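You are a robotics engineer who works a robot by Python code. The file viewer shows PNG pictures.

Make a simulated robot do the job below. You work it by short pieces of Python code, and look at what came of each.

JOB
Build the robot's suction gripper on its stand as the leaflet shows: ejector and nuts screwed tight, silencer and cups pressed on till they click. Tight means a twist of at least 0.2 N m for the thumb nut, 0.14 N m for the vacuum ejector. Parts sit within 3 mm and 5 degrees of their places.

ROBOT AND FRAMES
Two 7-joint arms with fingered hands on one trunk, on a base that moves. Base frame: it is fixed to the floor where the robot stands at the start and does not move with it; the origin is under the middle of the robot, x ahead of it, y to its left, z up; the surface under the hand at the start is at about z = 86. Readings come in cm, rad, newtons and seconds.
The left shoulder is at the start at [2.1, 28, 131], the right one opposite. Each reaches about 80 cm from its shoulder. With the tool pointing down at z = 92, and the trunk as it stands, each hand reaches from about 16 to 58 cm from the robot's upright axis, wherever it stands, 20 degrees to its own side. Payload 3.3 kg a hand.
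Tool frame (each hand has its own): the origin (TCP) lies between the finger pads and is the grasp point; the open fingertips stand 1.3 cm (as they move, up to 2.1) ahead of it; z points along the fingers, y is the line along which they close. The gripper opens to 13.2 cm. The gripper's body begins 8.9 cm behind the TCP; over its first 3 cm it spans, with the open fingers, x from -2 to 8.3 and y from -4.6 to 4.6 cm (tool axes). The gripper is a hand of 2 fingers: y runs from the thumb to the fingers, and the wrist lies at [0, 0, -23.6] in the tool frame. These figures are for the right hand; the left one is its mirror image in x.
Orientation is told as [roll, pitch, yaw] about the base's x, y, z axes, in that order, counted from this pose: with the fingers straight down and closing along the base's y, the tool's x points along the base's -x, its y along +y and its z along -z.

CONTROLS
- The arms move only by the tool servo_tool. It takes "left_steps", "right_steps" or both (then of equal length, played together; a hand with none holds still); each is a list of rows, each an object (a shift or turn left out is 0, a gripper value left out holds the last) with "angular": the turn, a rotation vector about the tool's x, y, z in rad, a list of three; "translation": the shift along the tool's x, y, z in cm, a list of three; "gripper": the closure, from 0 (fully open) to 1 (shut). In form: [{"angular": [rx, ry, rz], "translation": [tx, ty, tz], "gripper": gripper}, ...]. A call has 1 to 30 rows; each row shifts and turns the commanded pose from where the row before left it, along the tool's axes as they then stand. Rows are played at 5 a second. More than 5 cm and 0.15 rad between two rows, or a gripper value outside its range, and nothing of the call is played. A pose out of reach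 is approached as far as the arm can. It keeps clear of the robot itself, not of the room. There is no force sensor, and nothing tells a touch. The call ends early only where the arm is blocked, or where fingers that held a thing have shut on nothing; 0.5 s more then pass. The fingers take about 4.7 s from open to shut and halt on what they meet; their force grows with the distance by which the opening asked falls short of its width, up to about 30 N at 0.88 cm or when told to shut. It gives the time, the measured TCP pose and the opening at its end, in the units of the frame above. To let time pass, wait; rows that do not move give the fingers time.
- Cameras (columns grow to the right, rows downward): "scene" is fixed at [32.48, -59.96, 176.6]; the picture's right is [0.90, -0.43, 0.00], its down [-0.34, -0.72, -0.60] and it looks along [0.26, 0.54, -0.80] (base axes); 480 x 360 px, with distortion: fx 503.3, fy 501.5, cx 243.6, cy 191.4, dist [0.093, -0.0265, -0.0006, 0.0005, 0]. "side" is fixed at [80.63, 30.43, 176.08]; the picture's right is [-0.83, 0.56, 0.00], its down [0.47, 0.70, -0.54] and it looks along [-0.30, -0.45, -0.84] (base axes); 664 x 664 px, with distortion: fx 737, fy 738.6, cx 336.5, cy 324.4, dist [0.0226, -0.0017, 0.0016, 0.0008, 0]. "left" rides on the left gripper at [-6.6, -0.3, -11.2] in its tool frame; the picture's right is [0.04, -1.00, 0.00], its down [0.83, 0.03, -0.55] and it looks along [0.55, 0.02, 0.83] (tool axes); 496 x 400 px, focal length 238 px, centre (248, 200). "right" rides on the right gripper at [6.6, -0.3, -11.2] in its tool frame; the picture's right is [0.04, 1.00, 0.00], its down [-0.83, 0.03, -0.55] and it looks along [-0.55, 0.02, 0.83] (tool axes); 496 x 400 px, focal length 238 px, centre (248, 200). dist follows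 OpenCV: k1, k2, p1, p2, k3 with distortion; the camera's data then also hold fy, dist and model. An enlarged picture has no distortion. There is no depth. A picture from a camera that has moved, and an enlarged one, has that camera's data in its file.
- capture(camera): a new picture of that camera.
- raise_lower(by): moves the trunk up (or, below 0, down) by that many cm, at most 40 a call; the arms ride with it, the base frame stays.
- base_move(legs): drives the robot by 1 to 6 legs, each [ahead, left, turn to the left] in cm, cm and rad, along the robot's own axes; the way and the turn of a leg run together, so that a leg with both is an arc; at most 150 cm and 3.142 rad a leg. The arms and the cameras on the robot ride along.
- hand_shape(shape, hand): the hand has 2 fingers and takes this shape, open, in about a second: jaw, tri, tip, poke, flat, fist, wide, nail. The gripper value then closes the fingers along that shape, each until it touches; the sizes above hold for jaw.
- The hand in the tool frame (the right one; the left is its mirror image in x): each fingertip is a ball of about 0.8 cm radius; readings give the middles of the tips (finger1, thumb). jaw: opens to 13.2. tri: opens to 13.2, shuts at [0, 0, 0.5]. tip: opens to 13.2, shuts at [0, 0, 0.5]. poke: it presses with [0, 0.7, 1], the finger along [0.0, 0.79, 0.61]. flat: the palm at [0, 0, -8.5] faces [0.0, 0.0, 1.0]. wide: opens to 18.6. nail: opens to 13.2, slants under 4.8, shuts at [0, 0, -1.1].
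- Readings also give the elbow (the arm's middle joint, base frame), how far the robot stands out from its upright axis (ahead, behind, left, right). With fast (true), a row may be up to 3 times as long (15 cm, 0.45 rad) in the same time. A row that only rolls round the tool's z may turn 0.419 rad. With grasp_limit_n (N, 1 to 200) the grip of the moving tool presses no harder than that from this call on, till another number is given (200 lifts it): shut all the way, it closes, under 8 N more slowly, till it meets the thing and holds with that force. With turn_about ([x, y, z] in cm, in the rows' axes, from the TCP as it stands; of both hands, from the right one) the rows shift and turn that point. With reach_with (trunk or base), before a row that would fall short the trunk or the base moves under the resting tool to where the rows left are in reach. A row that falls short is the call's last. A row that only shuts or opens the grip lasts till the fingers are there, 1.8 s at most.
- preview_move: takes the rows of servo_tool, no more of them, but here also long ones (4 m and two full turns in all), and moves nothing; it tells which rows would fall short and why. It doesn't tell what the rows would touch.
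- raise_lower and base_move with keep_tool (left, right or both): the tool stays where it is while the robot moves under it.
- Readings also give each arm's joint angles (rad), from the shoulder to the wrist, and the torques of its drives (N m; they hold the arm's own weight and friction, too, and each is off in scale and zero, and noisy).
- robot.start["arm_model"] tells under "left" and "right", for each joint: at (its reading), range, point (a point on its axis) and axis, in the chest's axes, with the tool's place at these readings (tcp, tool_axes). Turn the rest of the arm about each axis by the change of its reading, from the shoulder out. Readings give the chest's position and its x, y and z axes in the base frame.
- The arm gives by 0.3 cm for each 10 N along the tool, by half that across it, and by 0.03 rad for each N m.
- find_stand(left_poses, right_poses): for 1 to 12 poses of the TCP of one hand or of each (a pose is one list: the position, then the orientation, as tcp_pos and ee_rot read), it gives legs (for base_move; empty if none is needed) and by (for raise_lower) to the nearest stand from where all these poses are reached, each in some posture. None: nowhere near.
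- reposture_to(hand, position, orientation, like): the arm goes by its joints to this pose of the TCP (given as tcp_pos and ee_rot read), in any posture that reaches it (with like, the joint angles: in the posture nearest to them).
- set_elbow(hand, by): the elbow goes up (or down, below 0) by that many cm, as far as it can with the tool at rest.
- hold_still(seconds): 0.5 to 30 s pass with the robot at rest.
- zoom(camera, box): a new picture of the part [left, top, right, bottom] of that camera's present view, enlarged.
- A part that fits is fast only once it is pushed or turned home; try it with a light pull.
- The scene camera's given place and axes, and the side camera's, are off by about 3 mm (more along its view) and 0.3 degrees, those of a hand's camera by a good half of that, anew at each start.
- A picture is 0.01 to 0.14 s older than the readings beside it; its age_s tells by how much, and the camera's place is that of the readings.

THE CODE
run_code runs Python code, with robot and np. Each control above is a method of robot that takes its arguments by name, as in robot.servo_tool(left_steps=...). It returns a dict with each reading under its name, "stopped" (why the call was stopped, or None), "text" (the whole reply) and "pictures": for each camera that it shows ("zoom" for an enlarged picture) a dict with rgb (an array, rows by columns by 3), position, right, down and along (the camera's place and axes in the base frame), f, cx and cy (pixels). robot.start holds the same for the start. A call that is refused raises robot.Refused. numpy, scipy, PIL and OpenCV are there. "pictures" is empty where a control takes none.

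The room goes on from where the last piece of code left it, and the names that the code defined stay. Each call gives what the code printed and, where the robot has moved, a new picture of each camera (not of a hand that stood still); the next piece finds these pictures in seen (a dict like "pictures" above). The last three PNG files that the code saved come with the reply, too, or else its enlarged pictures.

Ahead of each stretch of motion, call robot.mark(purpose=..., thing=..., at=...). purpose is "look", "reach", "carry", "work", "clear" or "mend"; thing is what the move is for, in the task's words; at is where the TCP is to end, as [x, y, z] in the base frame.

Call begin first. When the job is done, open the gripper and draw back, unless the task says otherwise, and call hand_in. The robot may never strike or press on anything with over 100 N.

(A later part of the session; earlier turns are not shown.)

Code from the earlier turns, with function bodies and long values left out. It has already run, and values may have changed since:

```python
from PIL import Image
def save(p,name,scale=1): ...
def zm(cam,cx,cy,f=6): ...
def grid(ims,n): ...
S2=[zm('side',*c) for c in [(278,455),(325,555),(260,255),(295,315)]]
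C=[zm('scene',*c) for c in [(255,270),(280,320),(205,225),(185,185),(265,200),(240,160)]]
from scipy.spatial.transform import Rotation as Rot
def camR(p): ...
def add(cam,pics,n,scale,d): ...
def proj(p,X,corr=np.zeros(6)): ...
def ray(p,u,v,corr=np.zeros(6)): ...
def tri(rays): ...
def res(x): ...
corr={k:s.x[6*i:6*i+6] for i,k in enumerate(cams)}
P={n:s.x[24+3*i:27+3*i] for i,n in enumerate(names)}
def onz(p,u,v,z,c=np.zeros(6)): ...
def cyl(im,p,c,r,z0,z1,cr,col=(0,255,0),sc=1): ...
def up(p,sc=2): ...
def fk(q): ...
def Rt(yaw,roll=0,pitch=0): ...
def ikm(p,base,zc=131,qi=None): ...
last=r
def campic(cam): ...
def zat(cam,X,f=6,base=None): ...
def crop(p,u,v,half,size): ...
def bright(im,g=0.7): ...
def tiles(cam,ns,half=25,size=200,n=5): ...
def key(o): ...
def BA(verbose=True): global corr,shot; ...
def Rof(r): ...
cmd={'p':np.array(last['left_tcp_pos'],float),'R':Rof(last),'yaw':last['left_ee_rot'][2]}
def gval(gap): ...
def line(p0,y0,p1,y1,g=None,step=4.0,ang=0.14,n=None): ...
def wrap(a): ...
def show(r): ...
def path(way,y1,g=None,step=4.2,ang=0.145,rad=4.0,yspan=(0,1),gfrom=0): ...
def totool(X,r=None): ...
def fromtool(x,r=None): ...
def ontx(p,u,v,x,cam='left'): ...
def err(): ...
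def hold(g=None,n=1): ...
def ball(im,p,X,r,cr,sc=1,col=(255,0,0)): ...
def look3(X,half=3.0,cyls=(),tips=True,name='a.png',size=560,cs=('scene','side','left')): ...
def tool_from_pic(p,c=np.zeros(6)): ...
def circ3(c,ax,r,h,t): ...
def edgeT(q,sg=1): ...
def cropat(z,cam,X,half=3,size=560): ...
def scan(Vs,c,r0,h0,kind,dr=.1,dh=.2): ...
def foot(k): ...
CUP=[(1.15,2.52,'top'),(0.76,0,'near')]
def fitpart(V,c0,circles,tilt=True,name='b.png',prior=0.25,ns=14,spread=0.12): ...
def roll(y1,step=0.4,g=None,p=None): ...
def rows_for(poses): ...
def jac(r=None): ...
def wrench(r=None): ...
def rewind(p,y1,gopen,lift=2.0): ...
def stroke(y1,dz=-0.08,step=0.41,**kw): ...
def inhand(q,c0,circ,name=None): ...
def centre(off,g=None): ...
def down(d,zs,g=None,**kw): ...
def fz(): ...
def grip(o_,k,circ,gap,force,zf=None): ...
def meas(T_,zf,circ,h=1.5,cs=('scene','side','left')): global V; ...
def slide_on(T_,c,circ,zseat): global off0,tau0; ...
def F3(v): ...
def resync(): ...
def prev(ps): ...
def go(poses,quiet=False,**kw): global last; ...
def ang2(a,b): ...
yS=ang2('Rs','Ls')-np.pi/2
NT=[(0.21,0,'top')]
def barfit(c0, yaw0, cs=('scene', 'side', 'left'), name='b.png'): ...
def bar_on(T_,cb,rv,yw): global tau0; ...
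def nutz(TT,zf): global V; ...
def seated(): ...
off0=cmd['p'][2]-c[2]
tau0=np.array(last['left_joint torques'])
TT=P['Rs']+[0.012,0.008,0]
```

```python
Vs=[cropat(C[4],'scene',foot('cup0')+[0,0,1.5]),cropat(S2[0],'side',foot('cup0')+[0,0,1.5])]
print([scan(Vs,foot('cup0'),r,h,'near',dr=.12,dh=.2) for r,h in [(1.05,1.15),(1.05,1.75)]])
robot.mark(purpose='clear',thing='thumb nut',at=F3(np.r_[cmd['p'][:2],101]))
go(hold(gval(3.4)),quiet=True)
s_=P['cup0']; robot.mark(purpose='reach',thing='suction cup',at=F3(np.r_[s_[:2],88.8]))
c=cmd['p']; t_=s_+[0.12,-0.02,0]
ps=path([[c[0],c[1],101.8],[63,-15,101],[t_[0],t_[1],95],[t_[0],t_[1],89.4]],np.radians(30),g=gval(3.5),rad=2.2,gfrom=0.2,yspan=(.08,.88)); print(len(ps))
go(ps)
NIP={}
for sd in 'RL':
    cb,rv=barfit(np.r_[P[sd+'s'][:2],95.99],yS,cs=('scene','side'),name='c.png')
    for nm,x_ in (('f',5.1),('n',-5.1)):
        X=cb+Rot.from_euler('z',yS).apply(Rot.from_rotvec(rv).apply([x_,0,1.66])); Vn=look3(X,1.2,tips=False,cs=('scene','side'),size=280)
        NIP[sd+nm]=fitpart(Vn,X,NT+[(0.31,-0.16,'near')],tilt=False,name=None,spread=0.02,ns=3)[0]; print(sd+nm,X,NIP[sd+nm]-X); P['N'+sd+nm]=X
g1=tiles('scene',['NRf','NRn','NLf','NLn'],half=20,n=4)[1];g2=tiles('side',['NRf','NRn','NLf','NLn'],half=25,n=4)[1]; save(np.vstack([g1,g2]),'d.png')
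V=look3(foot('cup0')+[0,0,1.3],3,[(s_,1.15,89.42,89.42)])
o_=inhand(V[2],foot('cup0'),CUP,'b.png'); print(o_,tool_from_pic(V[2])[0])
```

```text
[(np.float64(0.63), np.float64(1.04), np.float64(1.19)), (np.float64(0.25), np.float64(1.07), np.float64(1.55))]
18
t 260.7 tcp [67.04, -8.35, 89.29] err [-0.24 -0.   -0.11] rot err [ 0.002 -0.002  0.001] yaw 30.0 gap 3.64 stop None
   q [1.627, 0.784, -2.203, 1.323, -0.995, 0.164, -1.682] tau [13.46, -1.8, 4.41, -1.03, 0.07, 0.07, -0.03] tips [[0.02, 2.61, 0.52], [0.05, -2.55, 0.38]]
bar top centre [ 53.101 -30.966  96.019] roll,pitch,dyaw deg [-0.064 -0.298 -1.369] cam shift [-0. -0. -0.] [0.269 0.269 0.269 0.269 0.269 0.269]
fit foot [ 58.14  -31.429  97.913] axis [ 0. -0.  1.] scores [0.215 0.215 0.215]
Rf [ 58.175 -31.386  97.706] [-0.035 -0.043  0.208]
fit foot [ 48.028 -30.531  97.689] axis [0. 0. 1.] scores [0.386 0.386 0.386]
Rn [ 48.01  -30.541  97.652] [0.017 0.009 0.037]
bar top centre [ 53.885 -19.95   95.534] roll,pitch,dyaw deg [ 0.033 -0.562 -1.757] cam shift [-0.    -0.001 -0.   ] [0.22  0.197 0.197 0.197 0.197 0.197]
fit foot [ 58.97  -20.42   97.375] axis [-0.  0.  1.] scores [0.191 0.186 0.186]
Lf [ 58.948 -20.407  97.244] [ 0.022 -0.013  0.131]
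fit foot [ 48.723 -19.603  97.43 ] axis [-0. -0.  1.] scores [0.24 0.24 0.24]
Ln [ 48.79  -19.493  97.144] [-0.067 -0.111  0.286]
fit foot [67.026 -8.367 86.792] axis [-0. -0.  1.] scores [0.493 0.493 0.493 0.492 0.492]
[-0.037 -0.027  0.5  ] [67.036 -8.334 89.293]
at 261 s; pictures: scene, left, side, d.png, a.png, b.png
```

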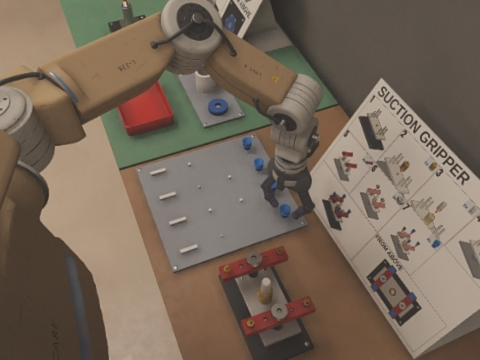

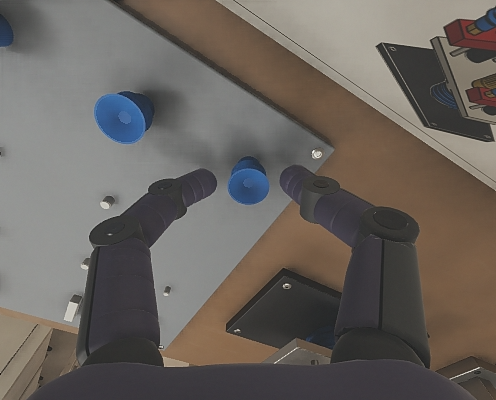

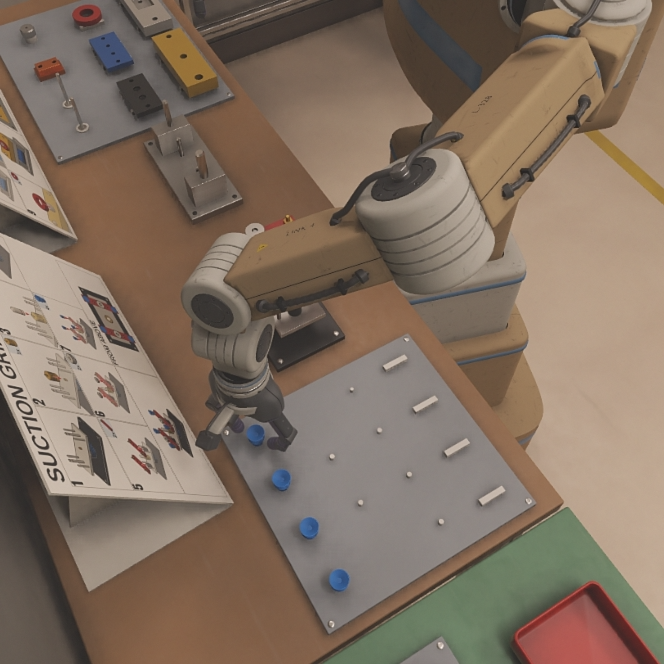

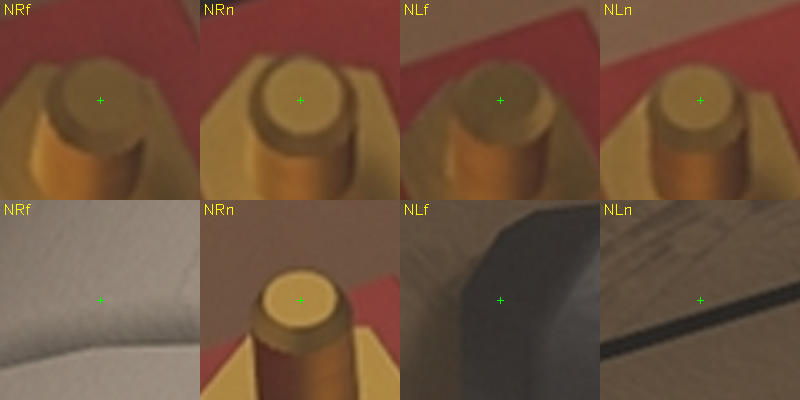

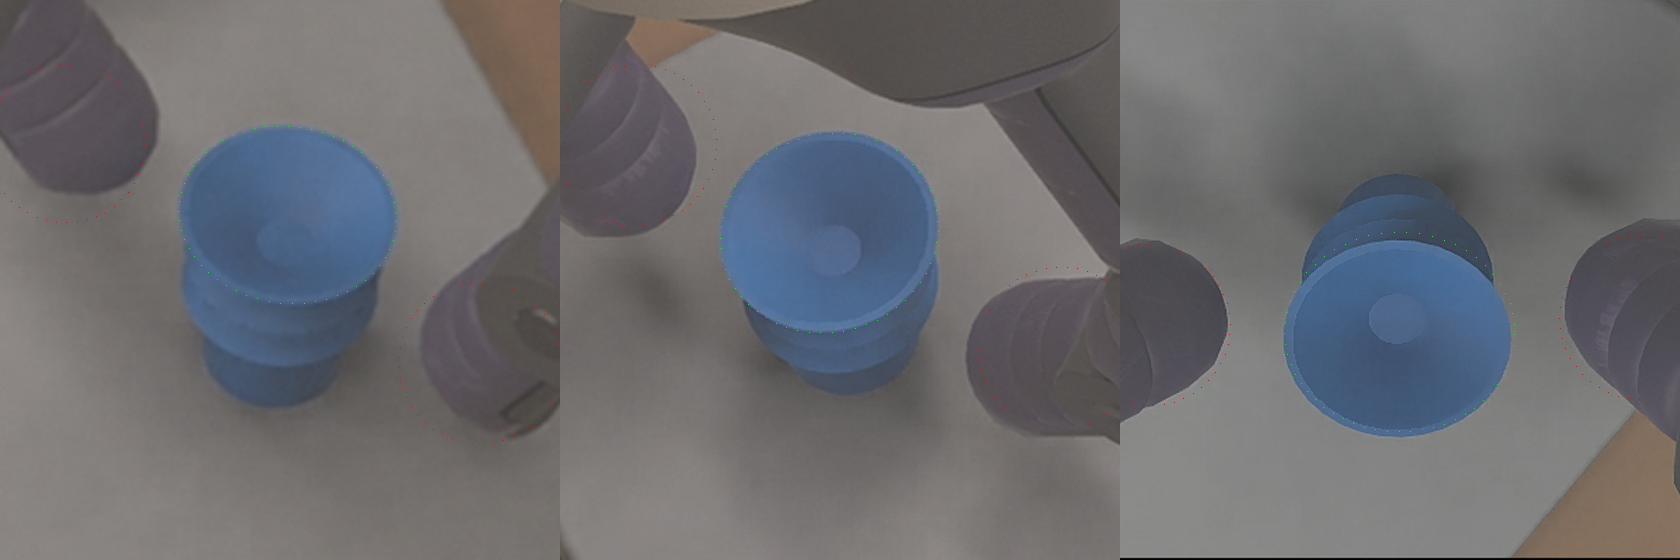

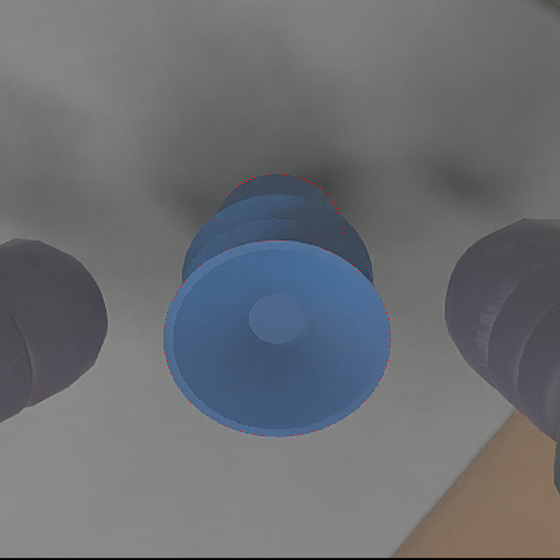

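```python
TN,_=tiles('scene',['NRf','NRn','NLf','NLn'],half=20,n=4); TS,_=tiles('side',['NRn'],half=25,n=4)
print(tri([ray(TN[1],103,96,corr['scene']),ray(TS[0],100,99,corr['side'])]))
for q,k,(u,v),z in zip(TN,['Rf','Rn','Lf','Ln'],[(101,94),(103,96),(99,92),(95.5,98.5)],[97.67,97.67,97.685,97.685]):
    NIP[k]=onz(q,u,v,z,corr['scene']); P['N'+k]=NIP[k]; print(k,NIP[k])
print(np.linalg.norm(NIP['Rf']-NIP['Rn']),np.linalg.norm(NIP['Lf']-NIP['Ln']),(NIP['Rf']+NIP['Rn'])/2-P['Rs'],(NIP['Lf']+NIP['Ln'])/2-P['Ls'])
CUP=[(1.15,2.52,'top'),(0.76,0,'near'),(1.04,1.19,'near')]
def gripcup(k,o_,dz=0.5):
    p=centre(o_)[0][0]; y=cmd['yaw']
    go([(p+[0,0,-dz*.6],y,gval(3.0)),(p+[0,0,-dz],y,None),(p+[0,0,-dz],y,1.0)],grasp_limit_n=15)
    V=look3(foot(k)+[0,0,1.3],3,tips=False); c,ax=fitpart(V[:2],foot(k),CUP,name='c.png'); print(c-foot(k)); return c,ax
c,ax=gripcup('cup0',o_)
```

```text
[ 48.023 -30.532  97.677]
Rf [ 58.21  -31.344  97.67 ]
Rn [ 48.032 -30.534  97.67 ]
Lf [ 58.822 -20.574  97.685]
Ln [ 48.659 -19.747  97.685]
10.210431482136977 10.196427378853564 [0.046 0.016 0.378] [0.028 0.023 0.387]
t 262.5 tcp [67.25, -8.41, 88.95] err [-0.09 -0.03  0.05] rot err [ 0.002 -0.002  0.001] yaw 30.0 gap 1.84 stop None
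   q [1.613, 0.775, -2.203, 1.309, -0.984, 0.166, -1.684] tau [12.84, -0.75, 4.21, -1.32, 0.14, 0.0, -0.13] tips [[0.01, 1.57, 0.4], [0.01, -1.65, 0.3]]
fit foot [67.206 -8.376 87.072] axis [ 0.009 -0.018  1.   ] scores [0.493 0.493 0.493 0.493 0.493]
[ 0.045 -0.049  0.172]
at 263 s; pictures: scene, left, side, a.png, c.png
```

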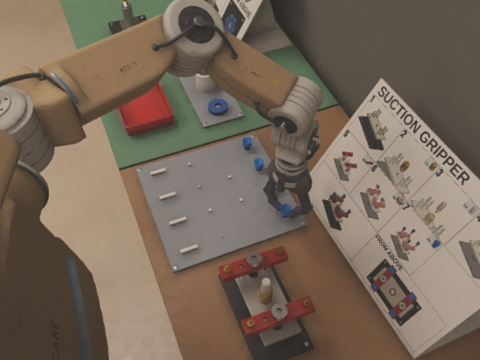

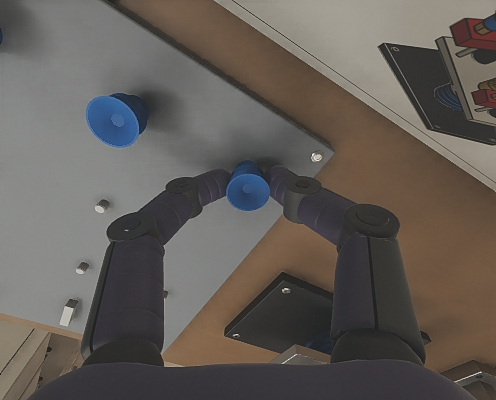

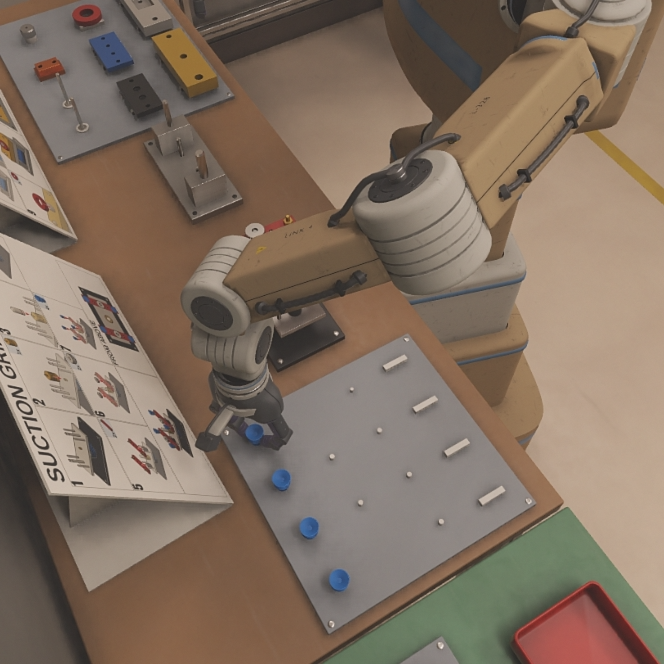

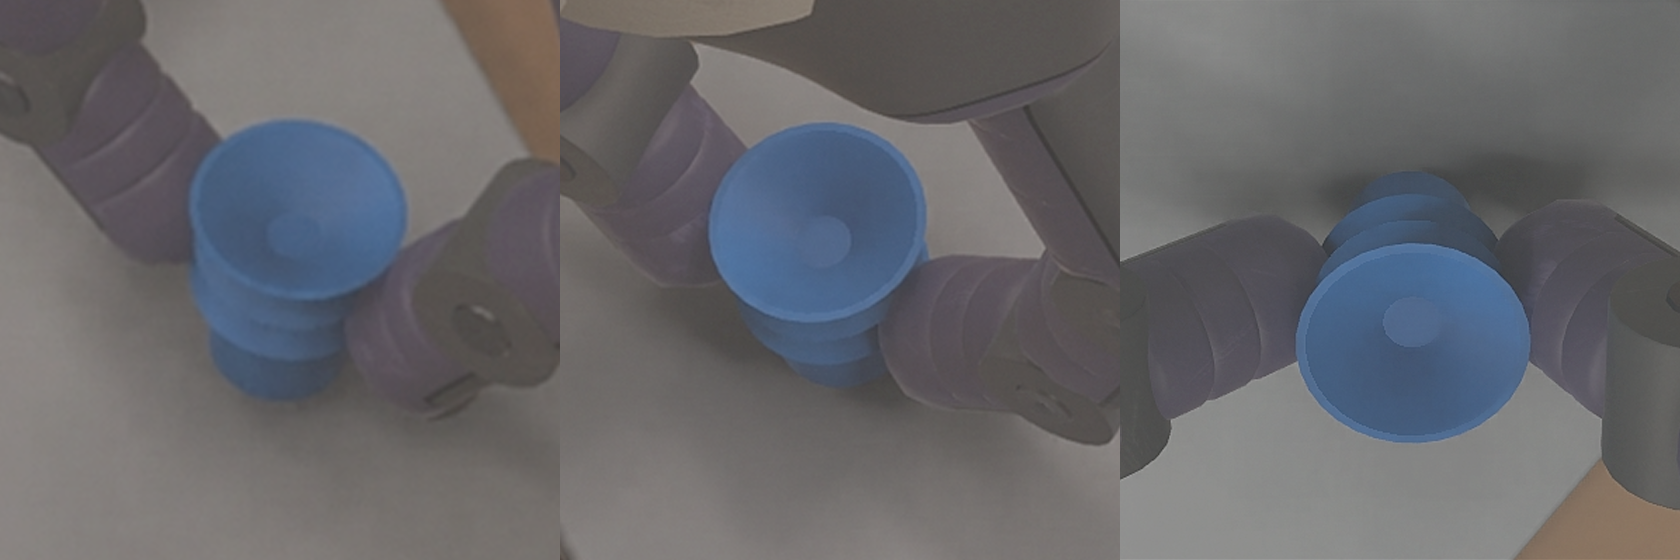

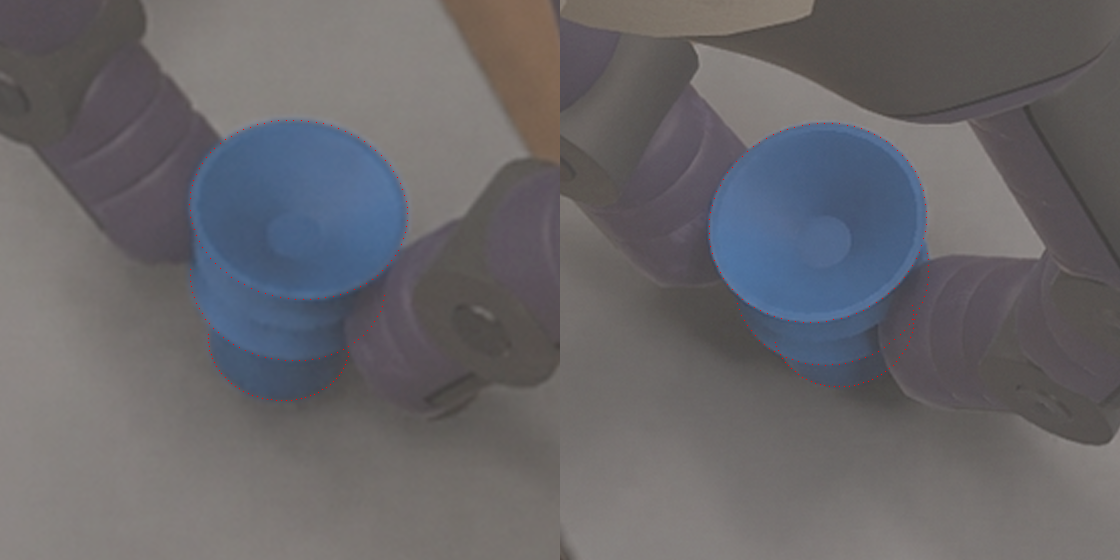

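```python
def carrycup(k,c,via,o=(0.1,0.05)):
    global V
    hgt=cmd['p'][2]-c[2]; T_=NIP[k]; robot.mark(purpose='carry',thing='suction cup',at=[float(T_[0]),float(T_[1]),98.8])
    p=cmd['p']; t_=T_+[o[0],o[1],0]
    go(path([[p[0],p[1],95.5]]+via+[[t_[0],t_[1],102],[t_[0],t_[1],T_[2]+0.6+hgt]],np.radians(30),rad=2.5))
    V=look3(T_+[0,0,1.5],3,tips=False); c,ax=fitpart(V[:2],T_+[0,0,.6],CUP); print(c-T_); return c,ax
c,ax=carrycup('Rf',c,[[63,-18,102]])
```

```text
t 265.9 tcp [58.12, -31.37, 100.17] err [-0.19 -0.08  0.07] rot err [ 0.004 -0.     0.001] yaw 30.0 gap 1.84 stop None
   q [1.817, 0.305, -1.981, 1.587, -1.236, 0.222, -0.991] tau [14.29, -0.01, 4.82, -1.31, 0.13, -0.06, -0.09] tips [[0.01, 1.57, 0.4], [0.01, -1.65, 0.3]]
fit foot [ 58.144 -31.304  98.299] axis [ 0.012 -0.022  1.   ] scores [0.517 0.517 0.517 0.517 0.517]
[-0.066  0.04   0.629]
at 266 s; pictures: scene, left, side, a.png, b.png
```

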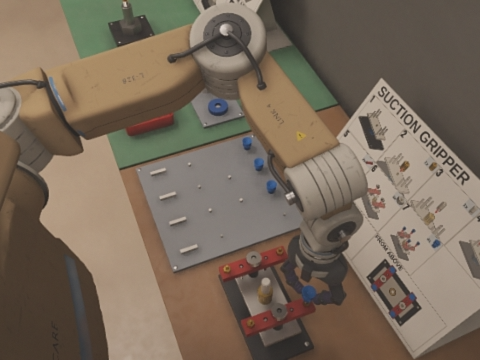

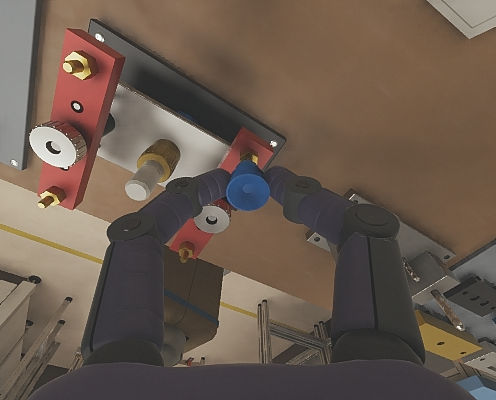

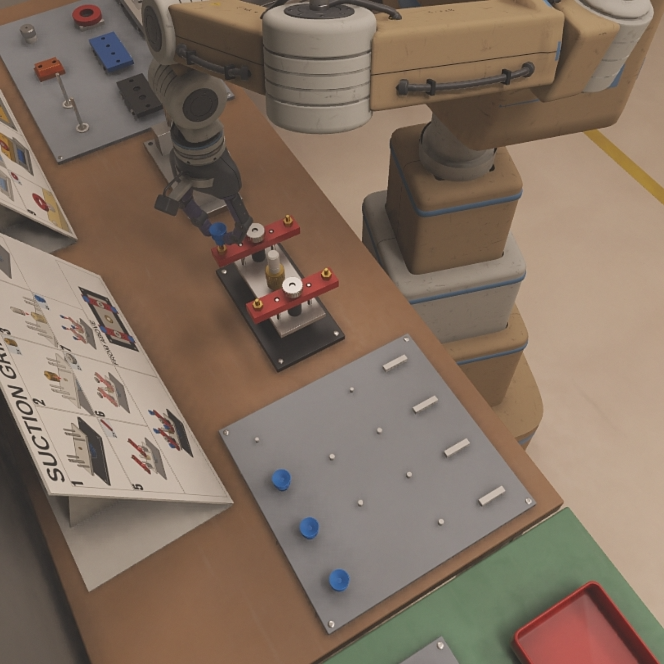

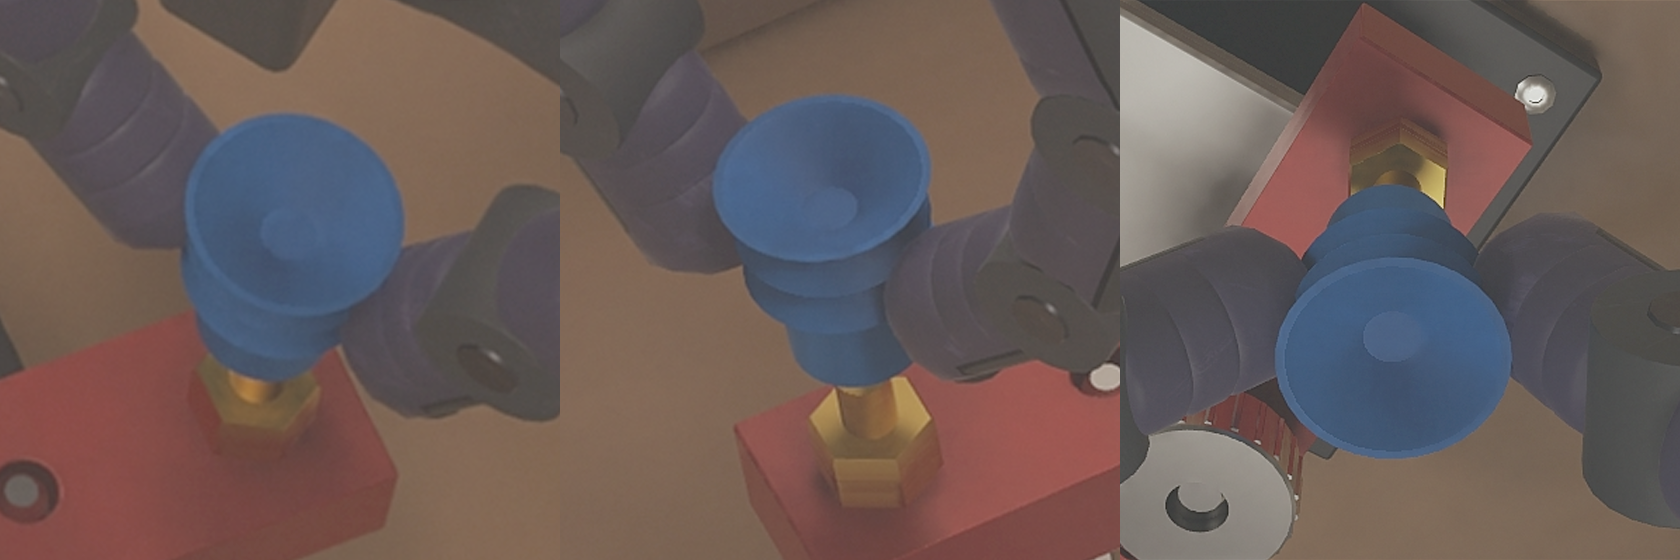

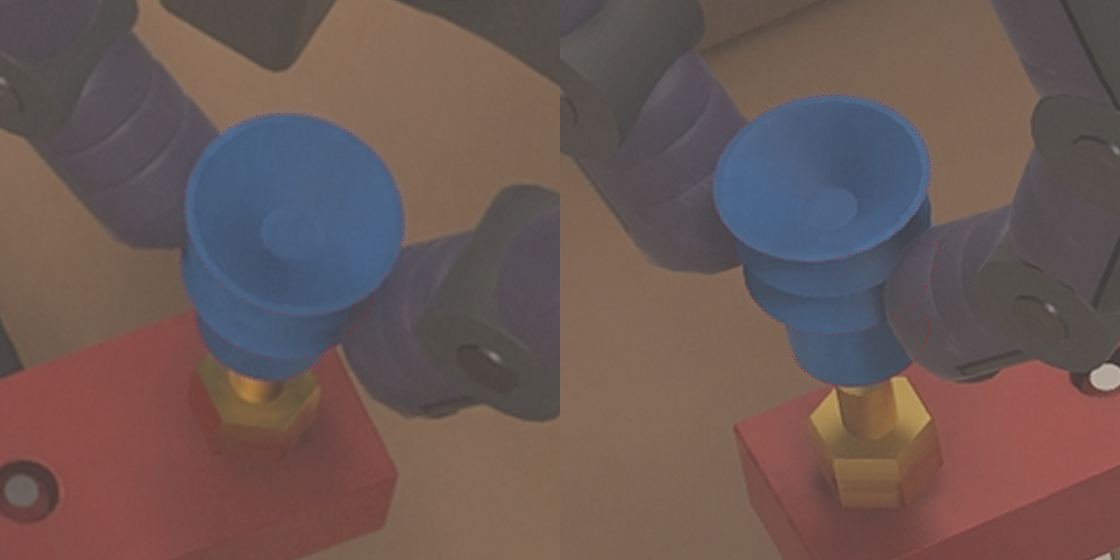

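```python
def presscup(k,c,ax,give=0.8):
    global off0,tau0
    T_=NIP[k]; off0=cmd['p'][2]-c[2]; tau0=np.array(last['left_joint torques']); h=c[2]-T_[2]
    down(T_-c-ax*0.4,[h*.2,h*.55,h,h+.25,h+.48],grasp_limit_n=30)
    c,ax,g=meas(T_,T_[2]-.48,CUP,h=1.2)
    if g>0.2 or ax[2]<0.997: return c,ax,g
    robot.mark(purpose='work',thing='suction cup',at=[float(T_[0]),float(T_[1]),98.75])
    off0=cmd['p'][2]-c[2]; L=c[2]-(T_[2]-0.765)+give
    down((T_-c-ax*1.2)*.7,list(np.linspace(0,L,6)[1:]))
    return meas(T_,T_[2]-.765,CUP,h=1.2)
c,ax,g=presscup('Rf',c,ax)
```

```text
t 267.3 tcp [58.31, -31.36, 99.1] err [-0.06 -0.03  0.11] rot err [ 0.004 -0.     0.001] yaw 30.0 gap 1.79 stop None
   q [1.792, 0.302, -1.99, 1.576, -1.218, 0.199, -0.995] tau [13.62, -0.25, 4.69, -0.86, -0.21, 0.22, -0.01] tips [[0.01, 1.57, 0.4], [-0.04, -1.46, 0.44]]
wrench [-1.056  0.9    0.07 ]
fit foot [ 58.173 -31.324  97.207] axis [ 0.    -0.011  1.   ] scores [0.525 0.525 0.525 0.525 0.525]
rel [-0.037  0.02  -0.463] give 0.017 F [-1.161  1.158  0.044]
t 268.5 tcp [58.35, -31.39, 98.67] err [-0.05 -0.06  0.78] rot err [ 0.001 -0.003  0.001] yaw 30.0 gap 1.89 stop None
   q [1.778, 0.297, -1.993, 1.562, -1.211, 0.19, -1.002] tau [6.66, -1.91, 1.64, -0.42, 0.44, 0.15, -0.14] tips [[0.01, 1.57, 0.4], [-0.02, -1.51, 0.27]]
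wrench [-0.856 -1.18  -0.06 ]
fit foot [ 58.193 -31.36   96.878] axis [-0.002 -0.001  1.   ] scores [0.53 0.53 0.53 0.53 0.53]
rel [-0.017 -0.016 -0.792] give 0.773 F [ -0.822  -1.022 -18.423]
at 269 s; pictures: scene, left, side, a.png, b.png
```

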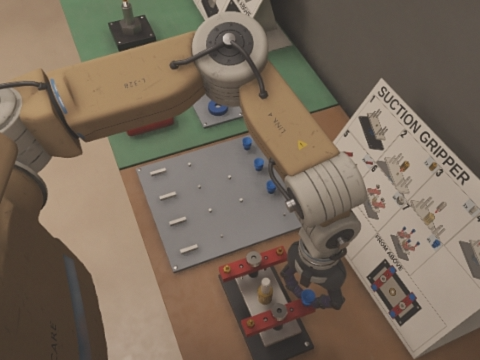

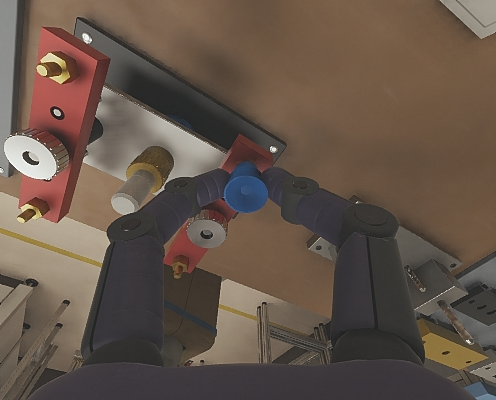

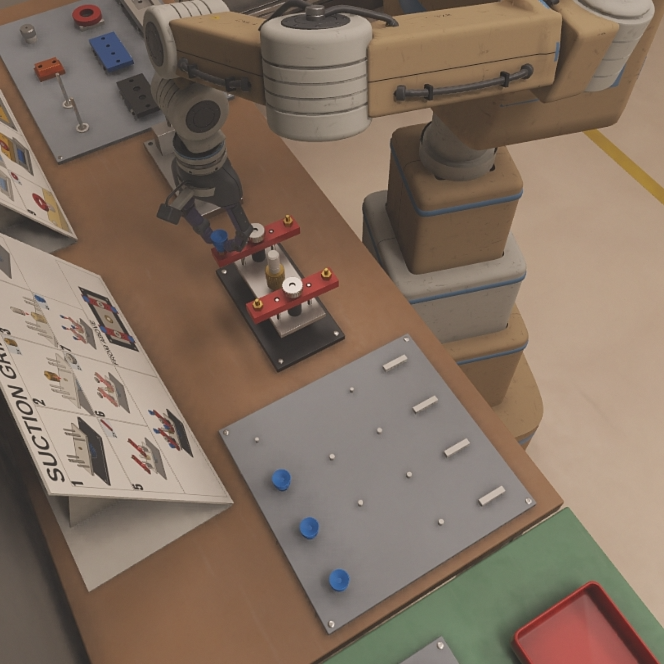

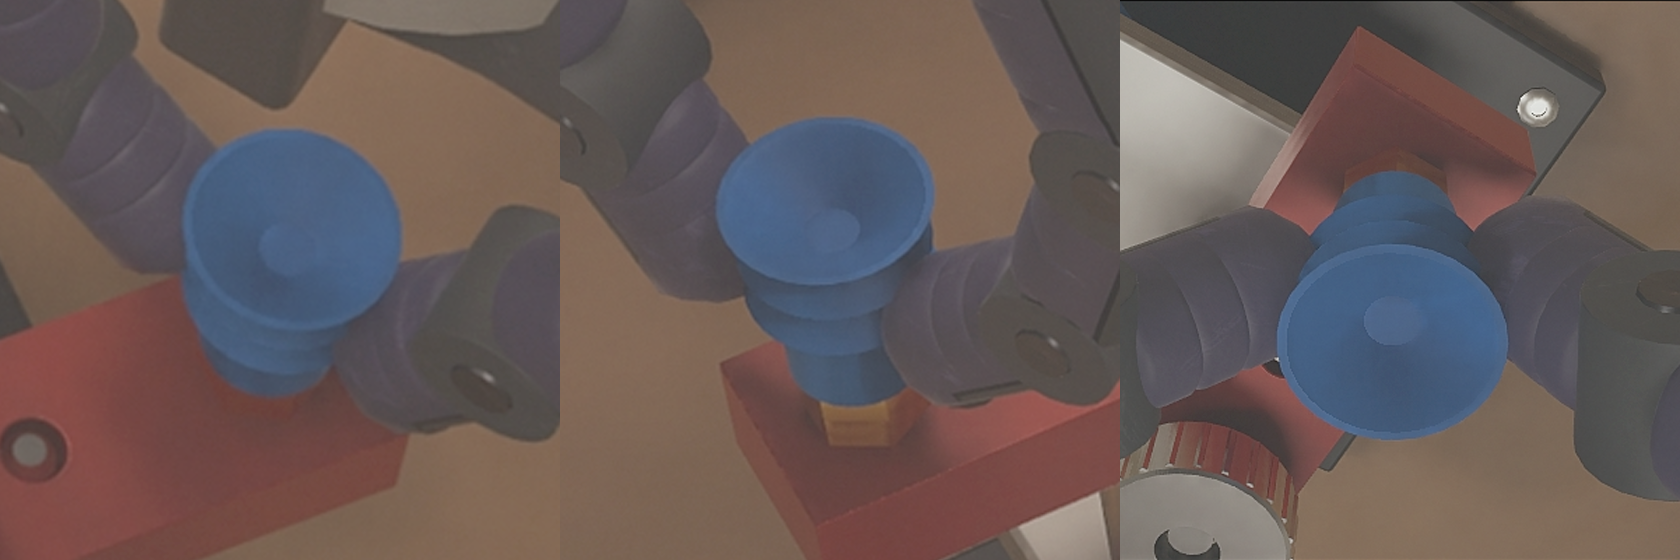

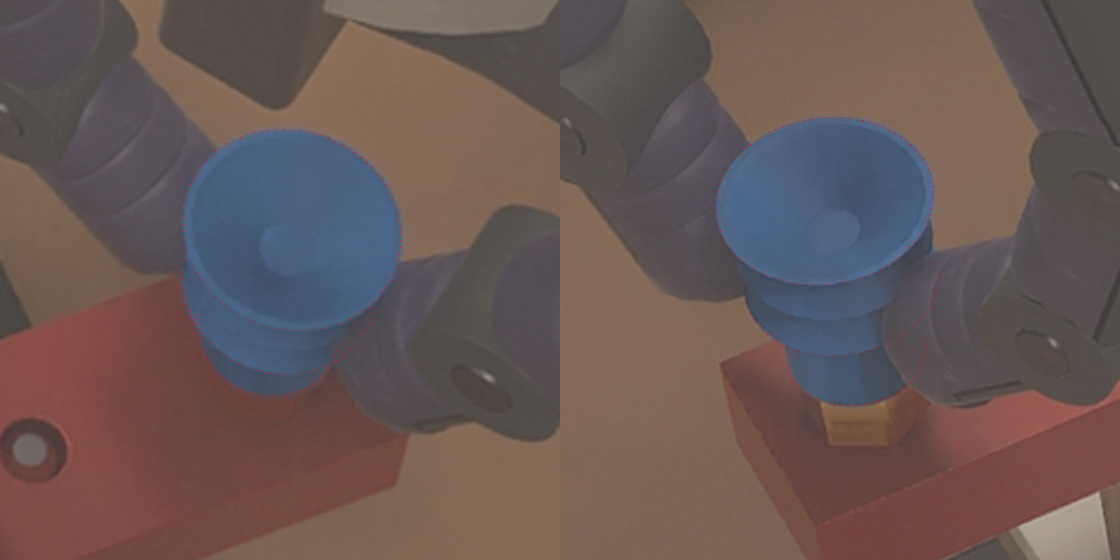

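```python
def pullcup(k,c,g,extra=0.15):
    T_=NIP[k]; z0=c[2]; L=g+extra
    down([0,0],[-L*.45,-L*.8,-L]); c,ax,g=meas(T_,z0+.05,CUP,h=1.2); print('rose',c[2]-z0); Image.open('b.png').save('d.png'); return c[2]-z0<0.045,c,g
def nextcup(k,via):
    global V
    robot.mark(purpose='clear',thing='suction cup',at=F3(np.r_[cmd['p'][:2],102]))
    go(hold(gval(3.3)),quiet=True)
    s_=P[k]; robot.mark(purpose='reach',thing='suction cup',at=F3(np.r_[s_[:2],88.8]))
    c=cmd['p']; t_=s_+[0.17,-0.05,0]
    go(path([[c[0],c[1],103]]+via+[[t_[0],t_[1],95],[t_[0],t_[1],89.4]],np.radians(30),g=gval(3.6),rad=2.2,gfrom=0.2))
    V=look3(foot(k)+[0,0,1.3],3,[(s_,1.15,89.42,89.42)])
    o_=inhand(V[2],foot(k),CUP,'b.png'); print(o_,tool_from_pic(V[2])[0]); return o_
ok,c,g=pullcup('Rf',c,g)
if ok and fz()[2]>1.5: o_=nextcup('cup1',[[63,-16,101.5]])
```

```text
t 269.4 tcp [58.12, -31.44, 98.65] err [-0.28 -0.11 -0.16] rot err [ 0.004 -0.     0.001] yaw 30.0 gap 1.85 stop None
   q [1.784, 0.3, -1.99, 1.571, -1.216, 0.194, -0.998] tau [15.18, 0.34, 5.3, -0.1, -0.34, 0.19, -0.05] tips [[0.01, 1.57, 0.4], [-0.02, -1.48, 0.3]]
wrench [-0.909  1.347  0.03 ]
fit foot [ 58.192 -31.358  96.88 ] axis [-0.002 -0.002  1.   ] scores [0.525 0.525 0.525 0.525 0.525]
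rel [-0.018 -0.014 -0.79 ] give -0.148 F [-1.111  1.584  3.609]
rose 0.0021259538415705492
t 274.4 tcp [67.53, -1.44, 89.55] err [-0.21 -0.04  0.15] rot err [0.003 0.001 0.001] yaw 30.0 gap 3.47 stop None
   q [1.6, 0.925, -2.152, 1.243, -1.038, 0.182, -1.899] tau [12.81, -1.31, 4.94, -1.43, 0.0, -0.12, -0.04] tips [[0.02, 2.53, 0.66], [0.01, -2.67, 0.49]]
fit foot [67.494 -1.298 86.78 ] axis [-0. -0.  1.] scores [0.474 0.474 0.474 0.474 0.474]
[-0.104  0.077  0.5  ] [67.506 -1.386 89.329]
at 274 s; pictures: scene, left, side, d.png, a.png, b.png
```

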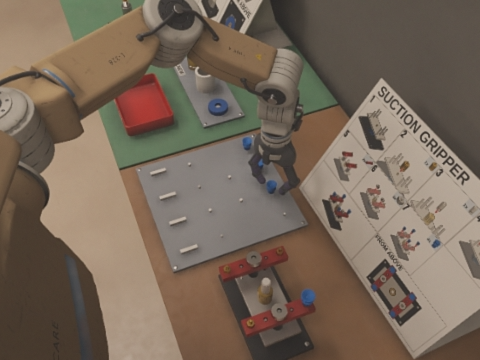

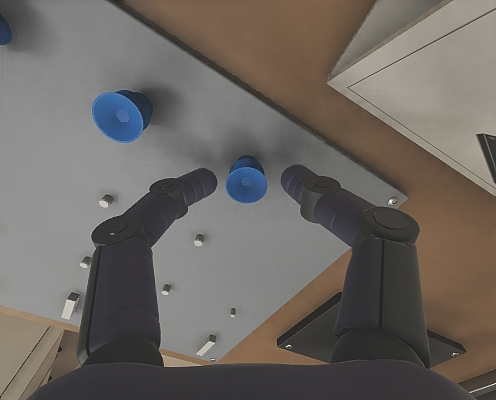

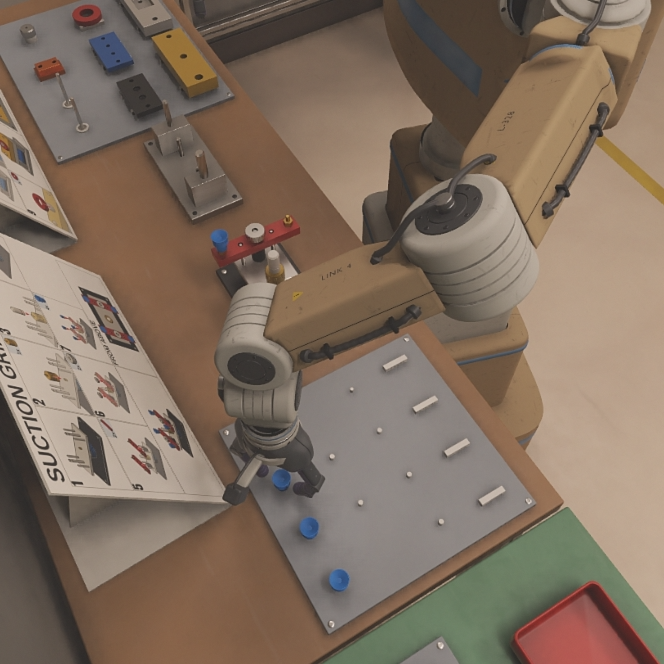

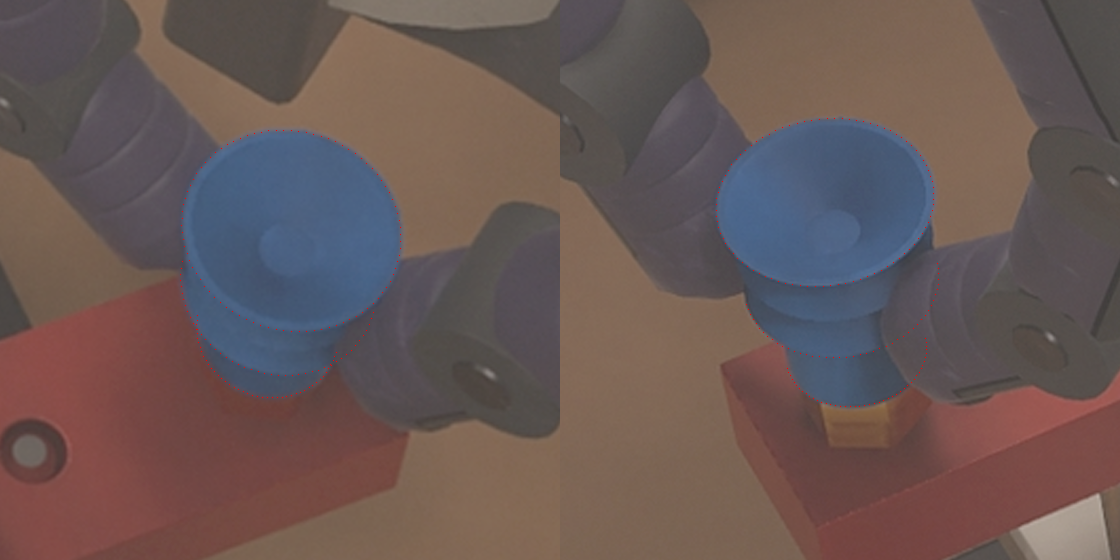

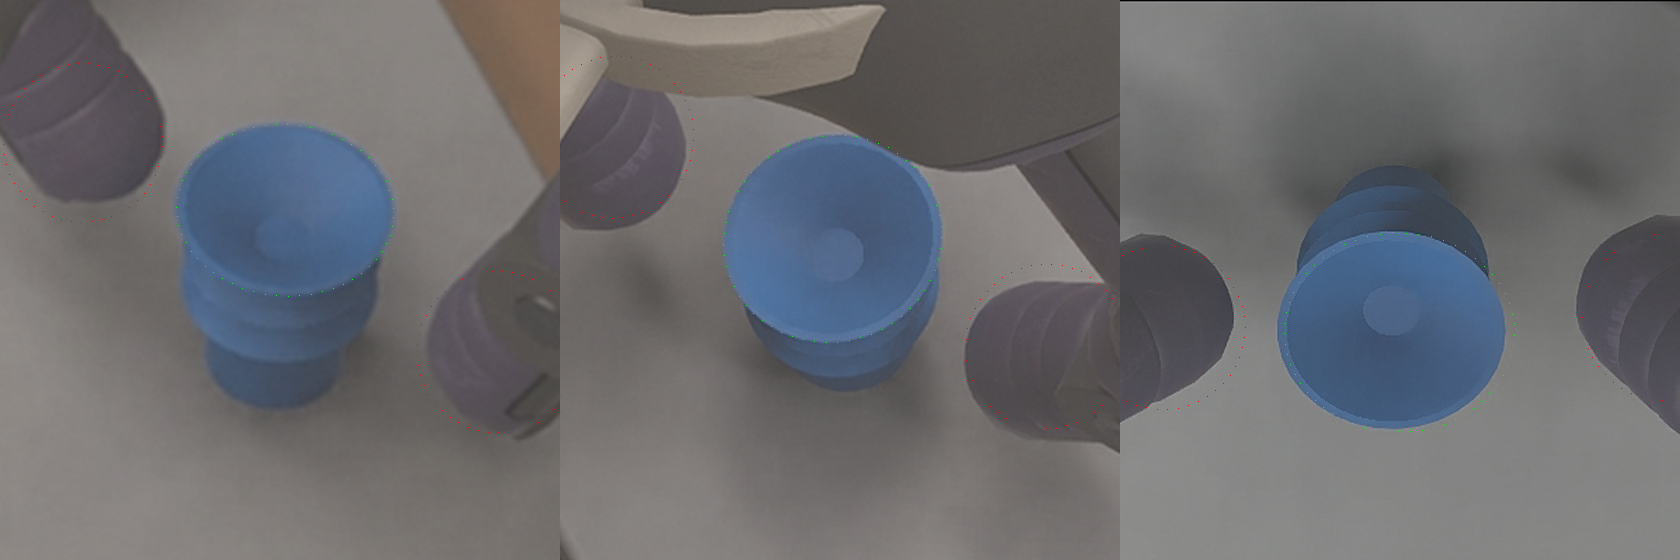

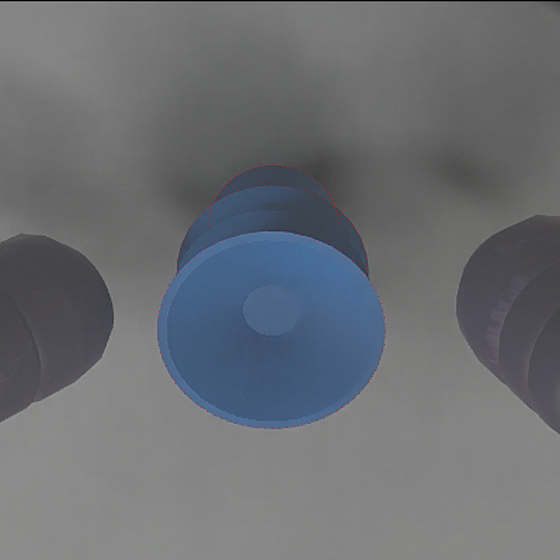

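```python
c,ax=gripcup('cup1',o_*0.7)
if 1.5<last['left_finger_gap']<2.3 and ax[2]>0.998: c,ax=carrycup('Rn',c,[[59,-15,102]],o=(0.12,0.02))
```

```text
t 276.2 tcp [67.55, -1.44, 88.94] err [-0.24 -0.1   0.04] rot err [0.003 0.002 0.003] yaw 30.0 gap 1.93 stop None
   q [1.585, 0.916, -2.152, 1.227, -1.026, 0.185, -1.902] tau [13.0, -1.21, 4.59, -1.34, 0.17, 0.06, -0.09] tips [[0.13, 1.52, 0.4], [-0.01, -1.79, 0.37]]
fit foot [67.592 -1.401 87.004] axis [ 0.036 -0.043  0.998] scores [0.431 0.431 0.431 0.431 0.431]
[ 0.023 -0.051  0.104]
t 280.2 tcp [48.07, -30.57, 100.14] err [-0.08 -0.06 -0.03] rot err [0.003 0.001 0.   ] yaw 30.0 gap 1.93 stop None
   q [1.871, 0.302, -1.958, 2.058, -1.185, 0.112, -0.539] tau [12.23, -0.48, 4.65, -0.9, 0.06, 0.02, -0.08] tips [[0.13, 1.52, 0.4], [-0.01, -1.79, 0.37]]
fit foot [ 48.009 -30.553  98.214] axis [ 0.038 -0.048  0.998] scores [0.488 0.488 0.488 0.488 0.488]
[-0.023 -0.019  0.544]
at 280 s; pictures: scene, left, side, c.png, a.png, b.png
```

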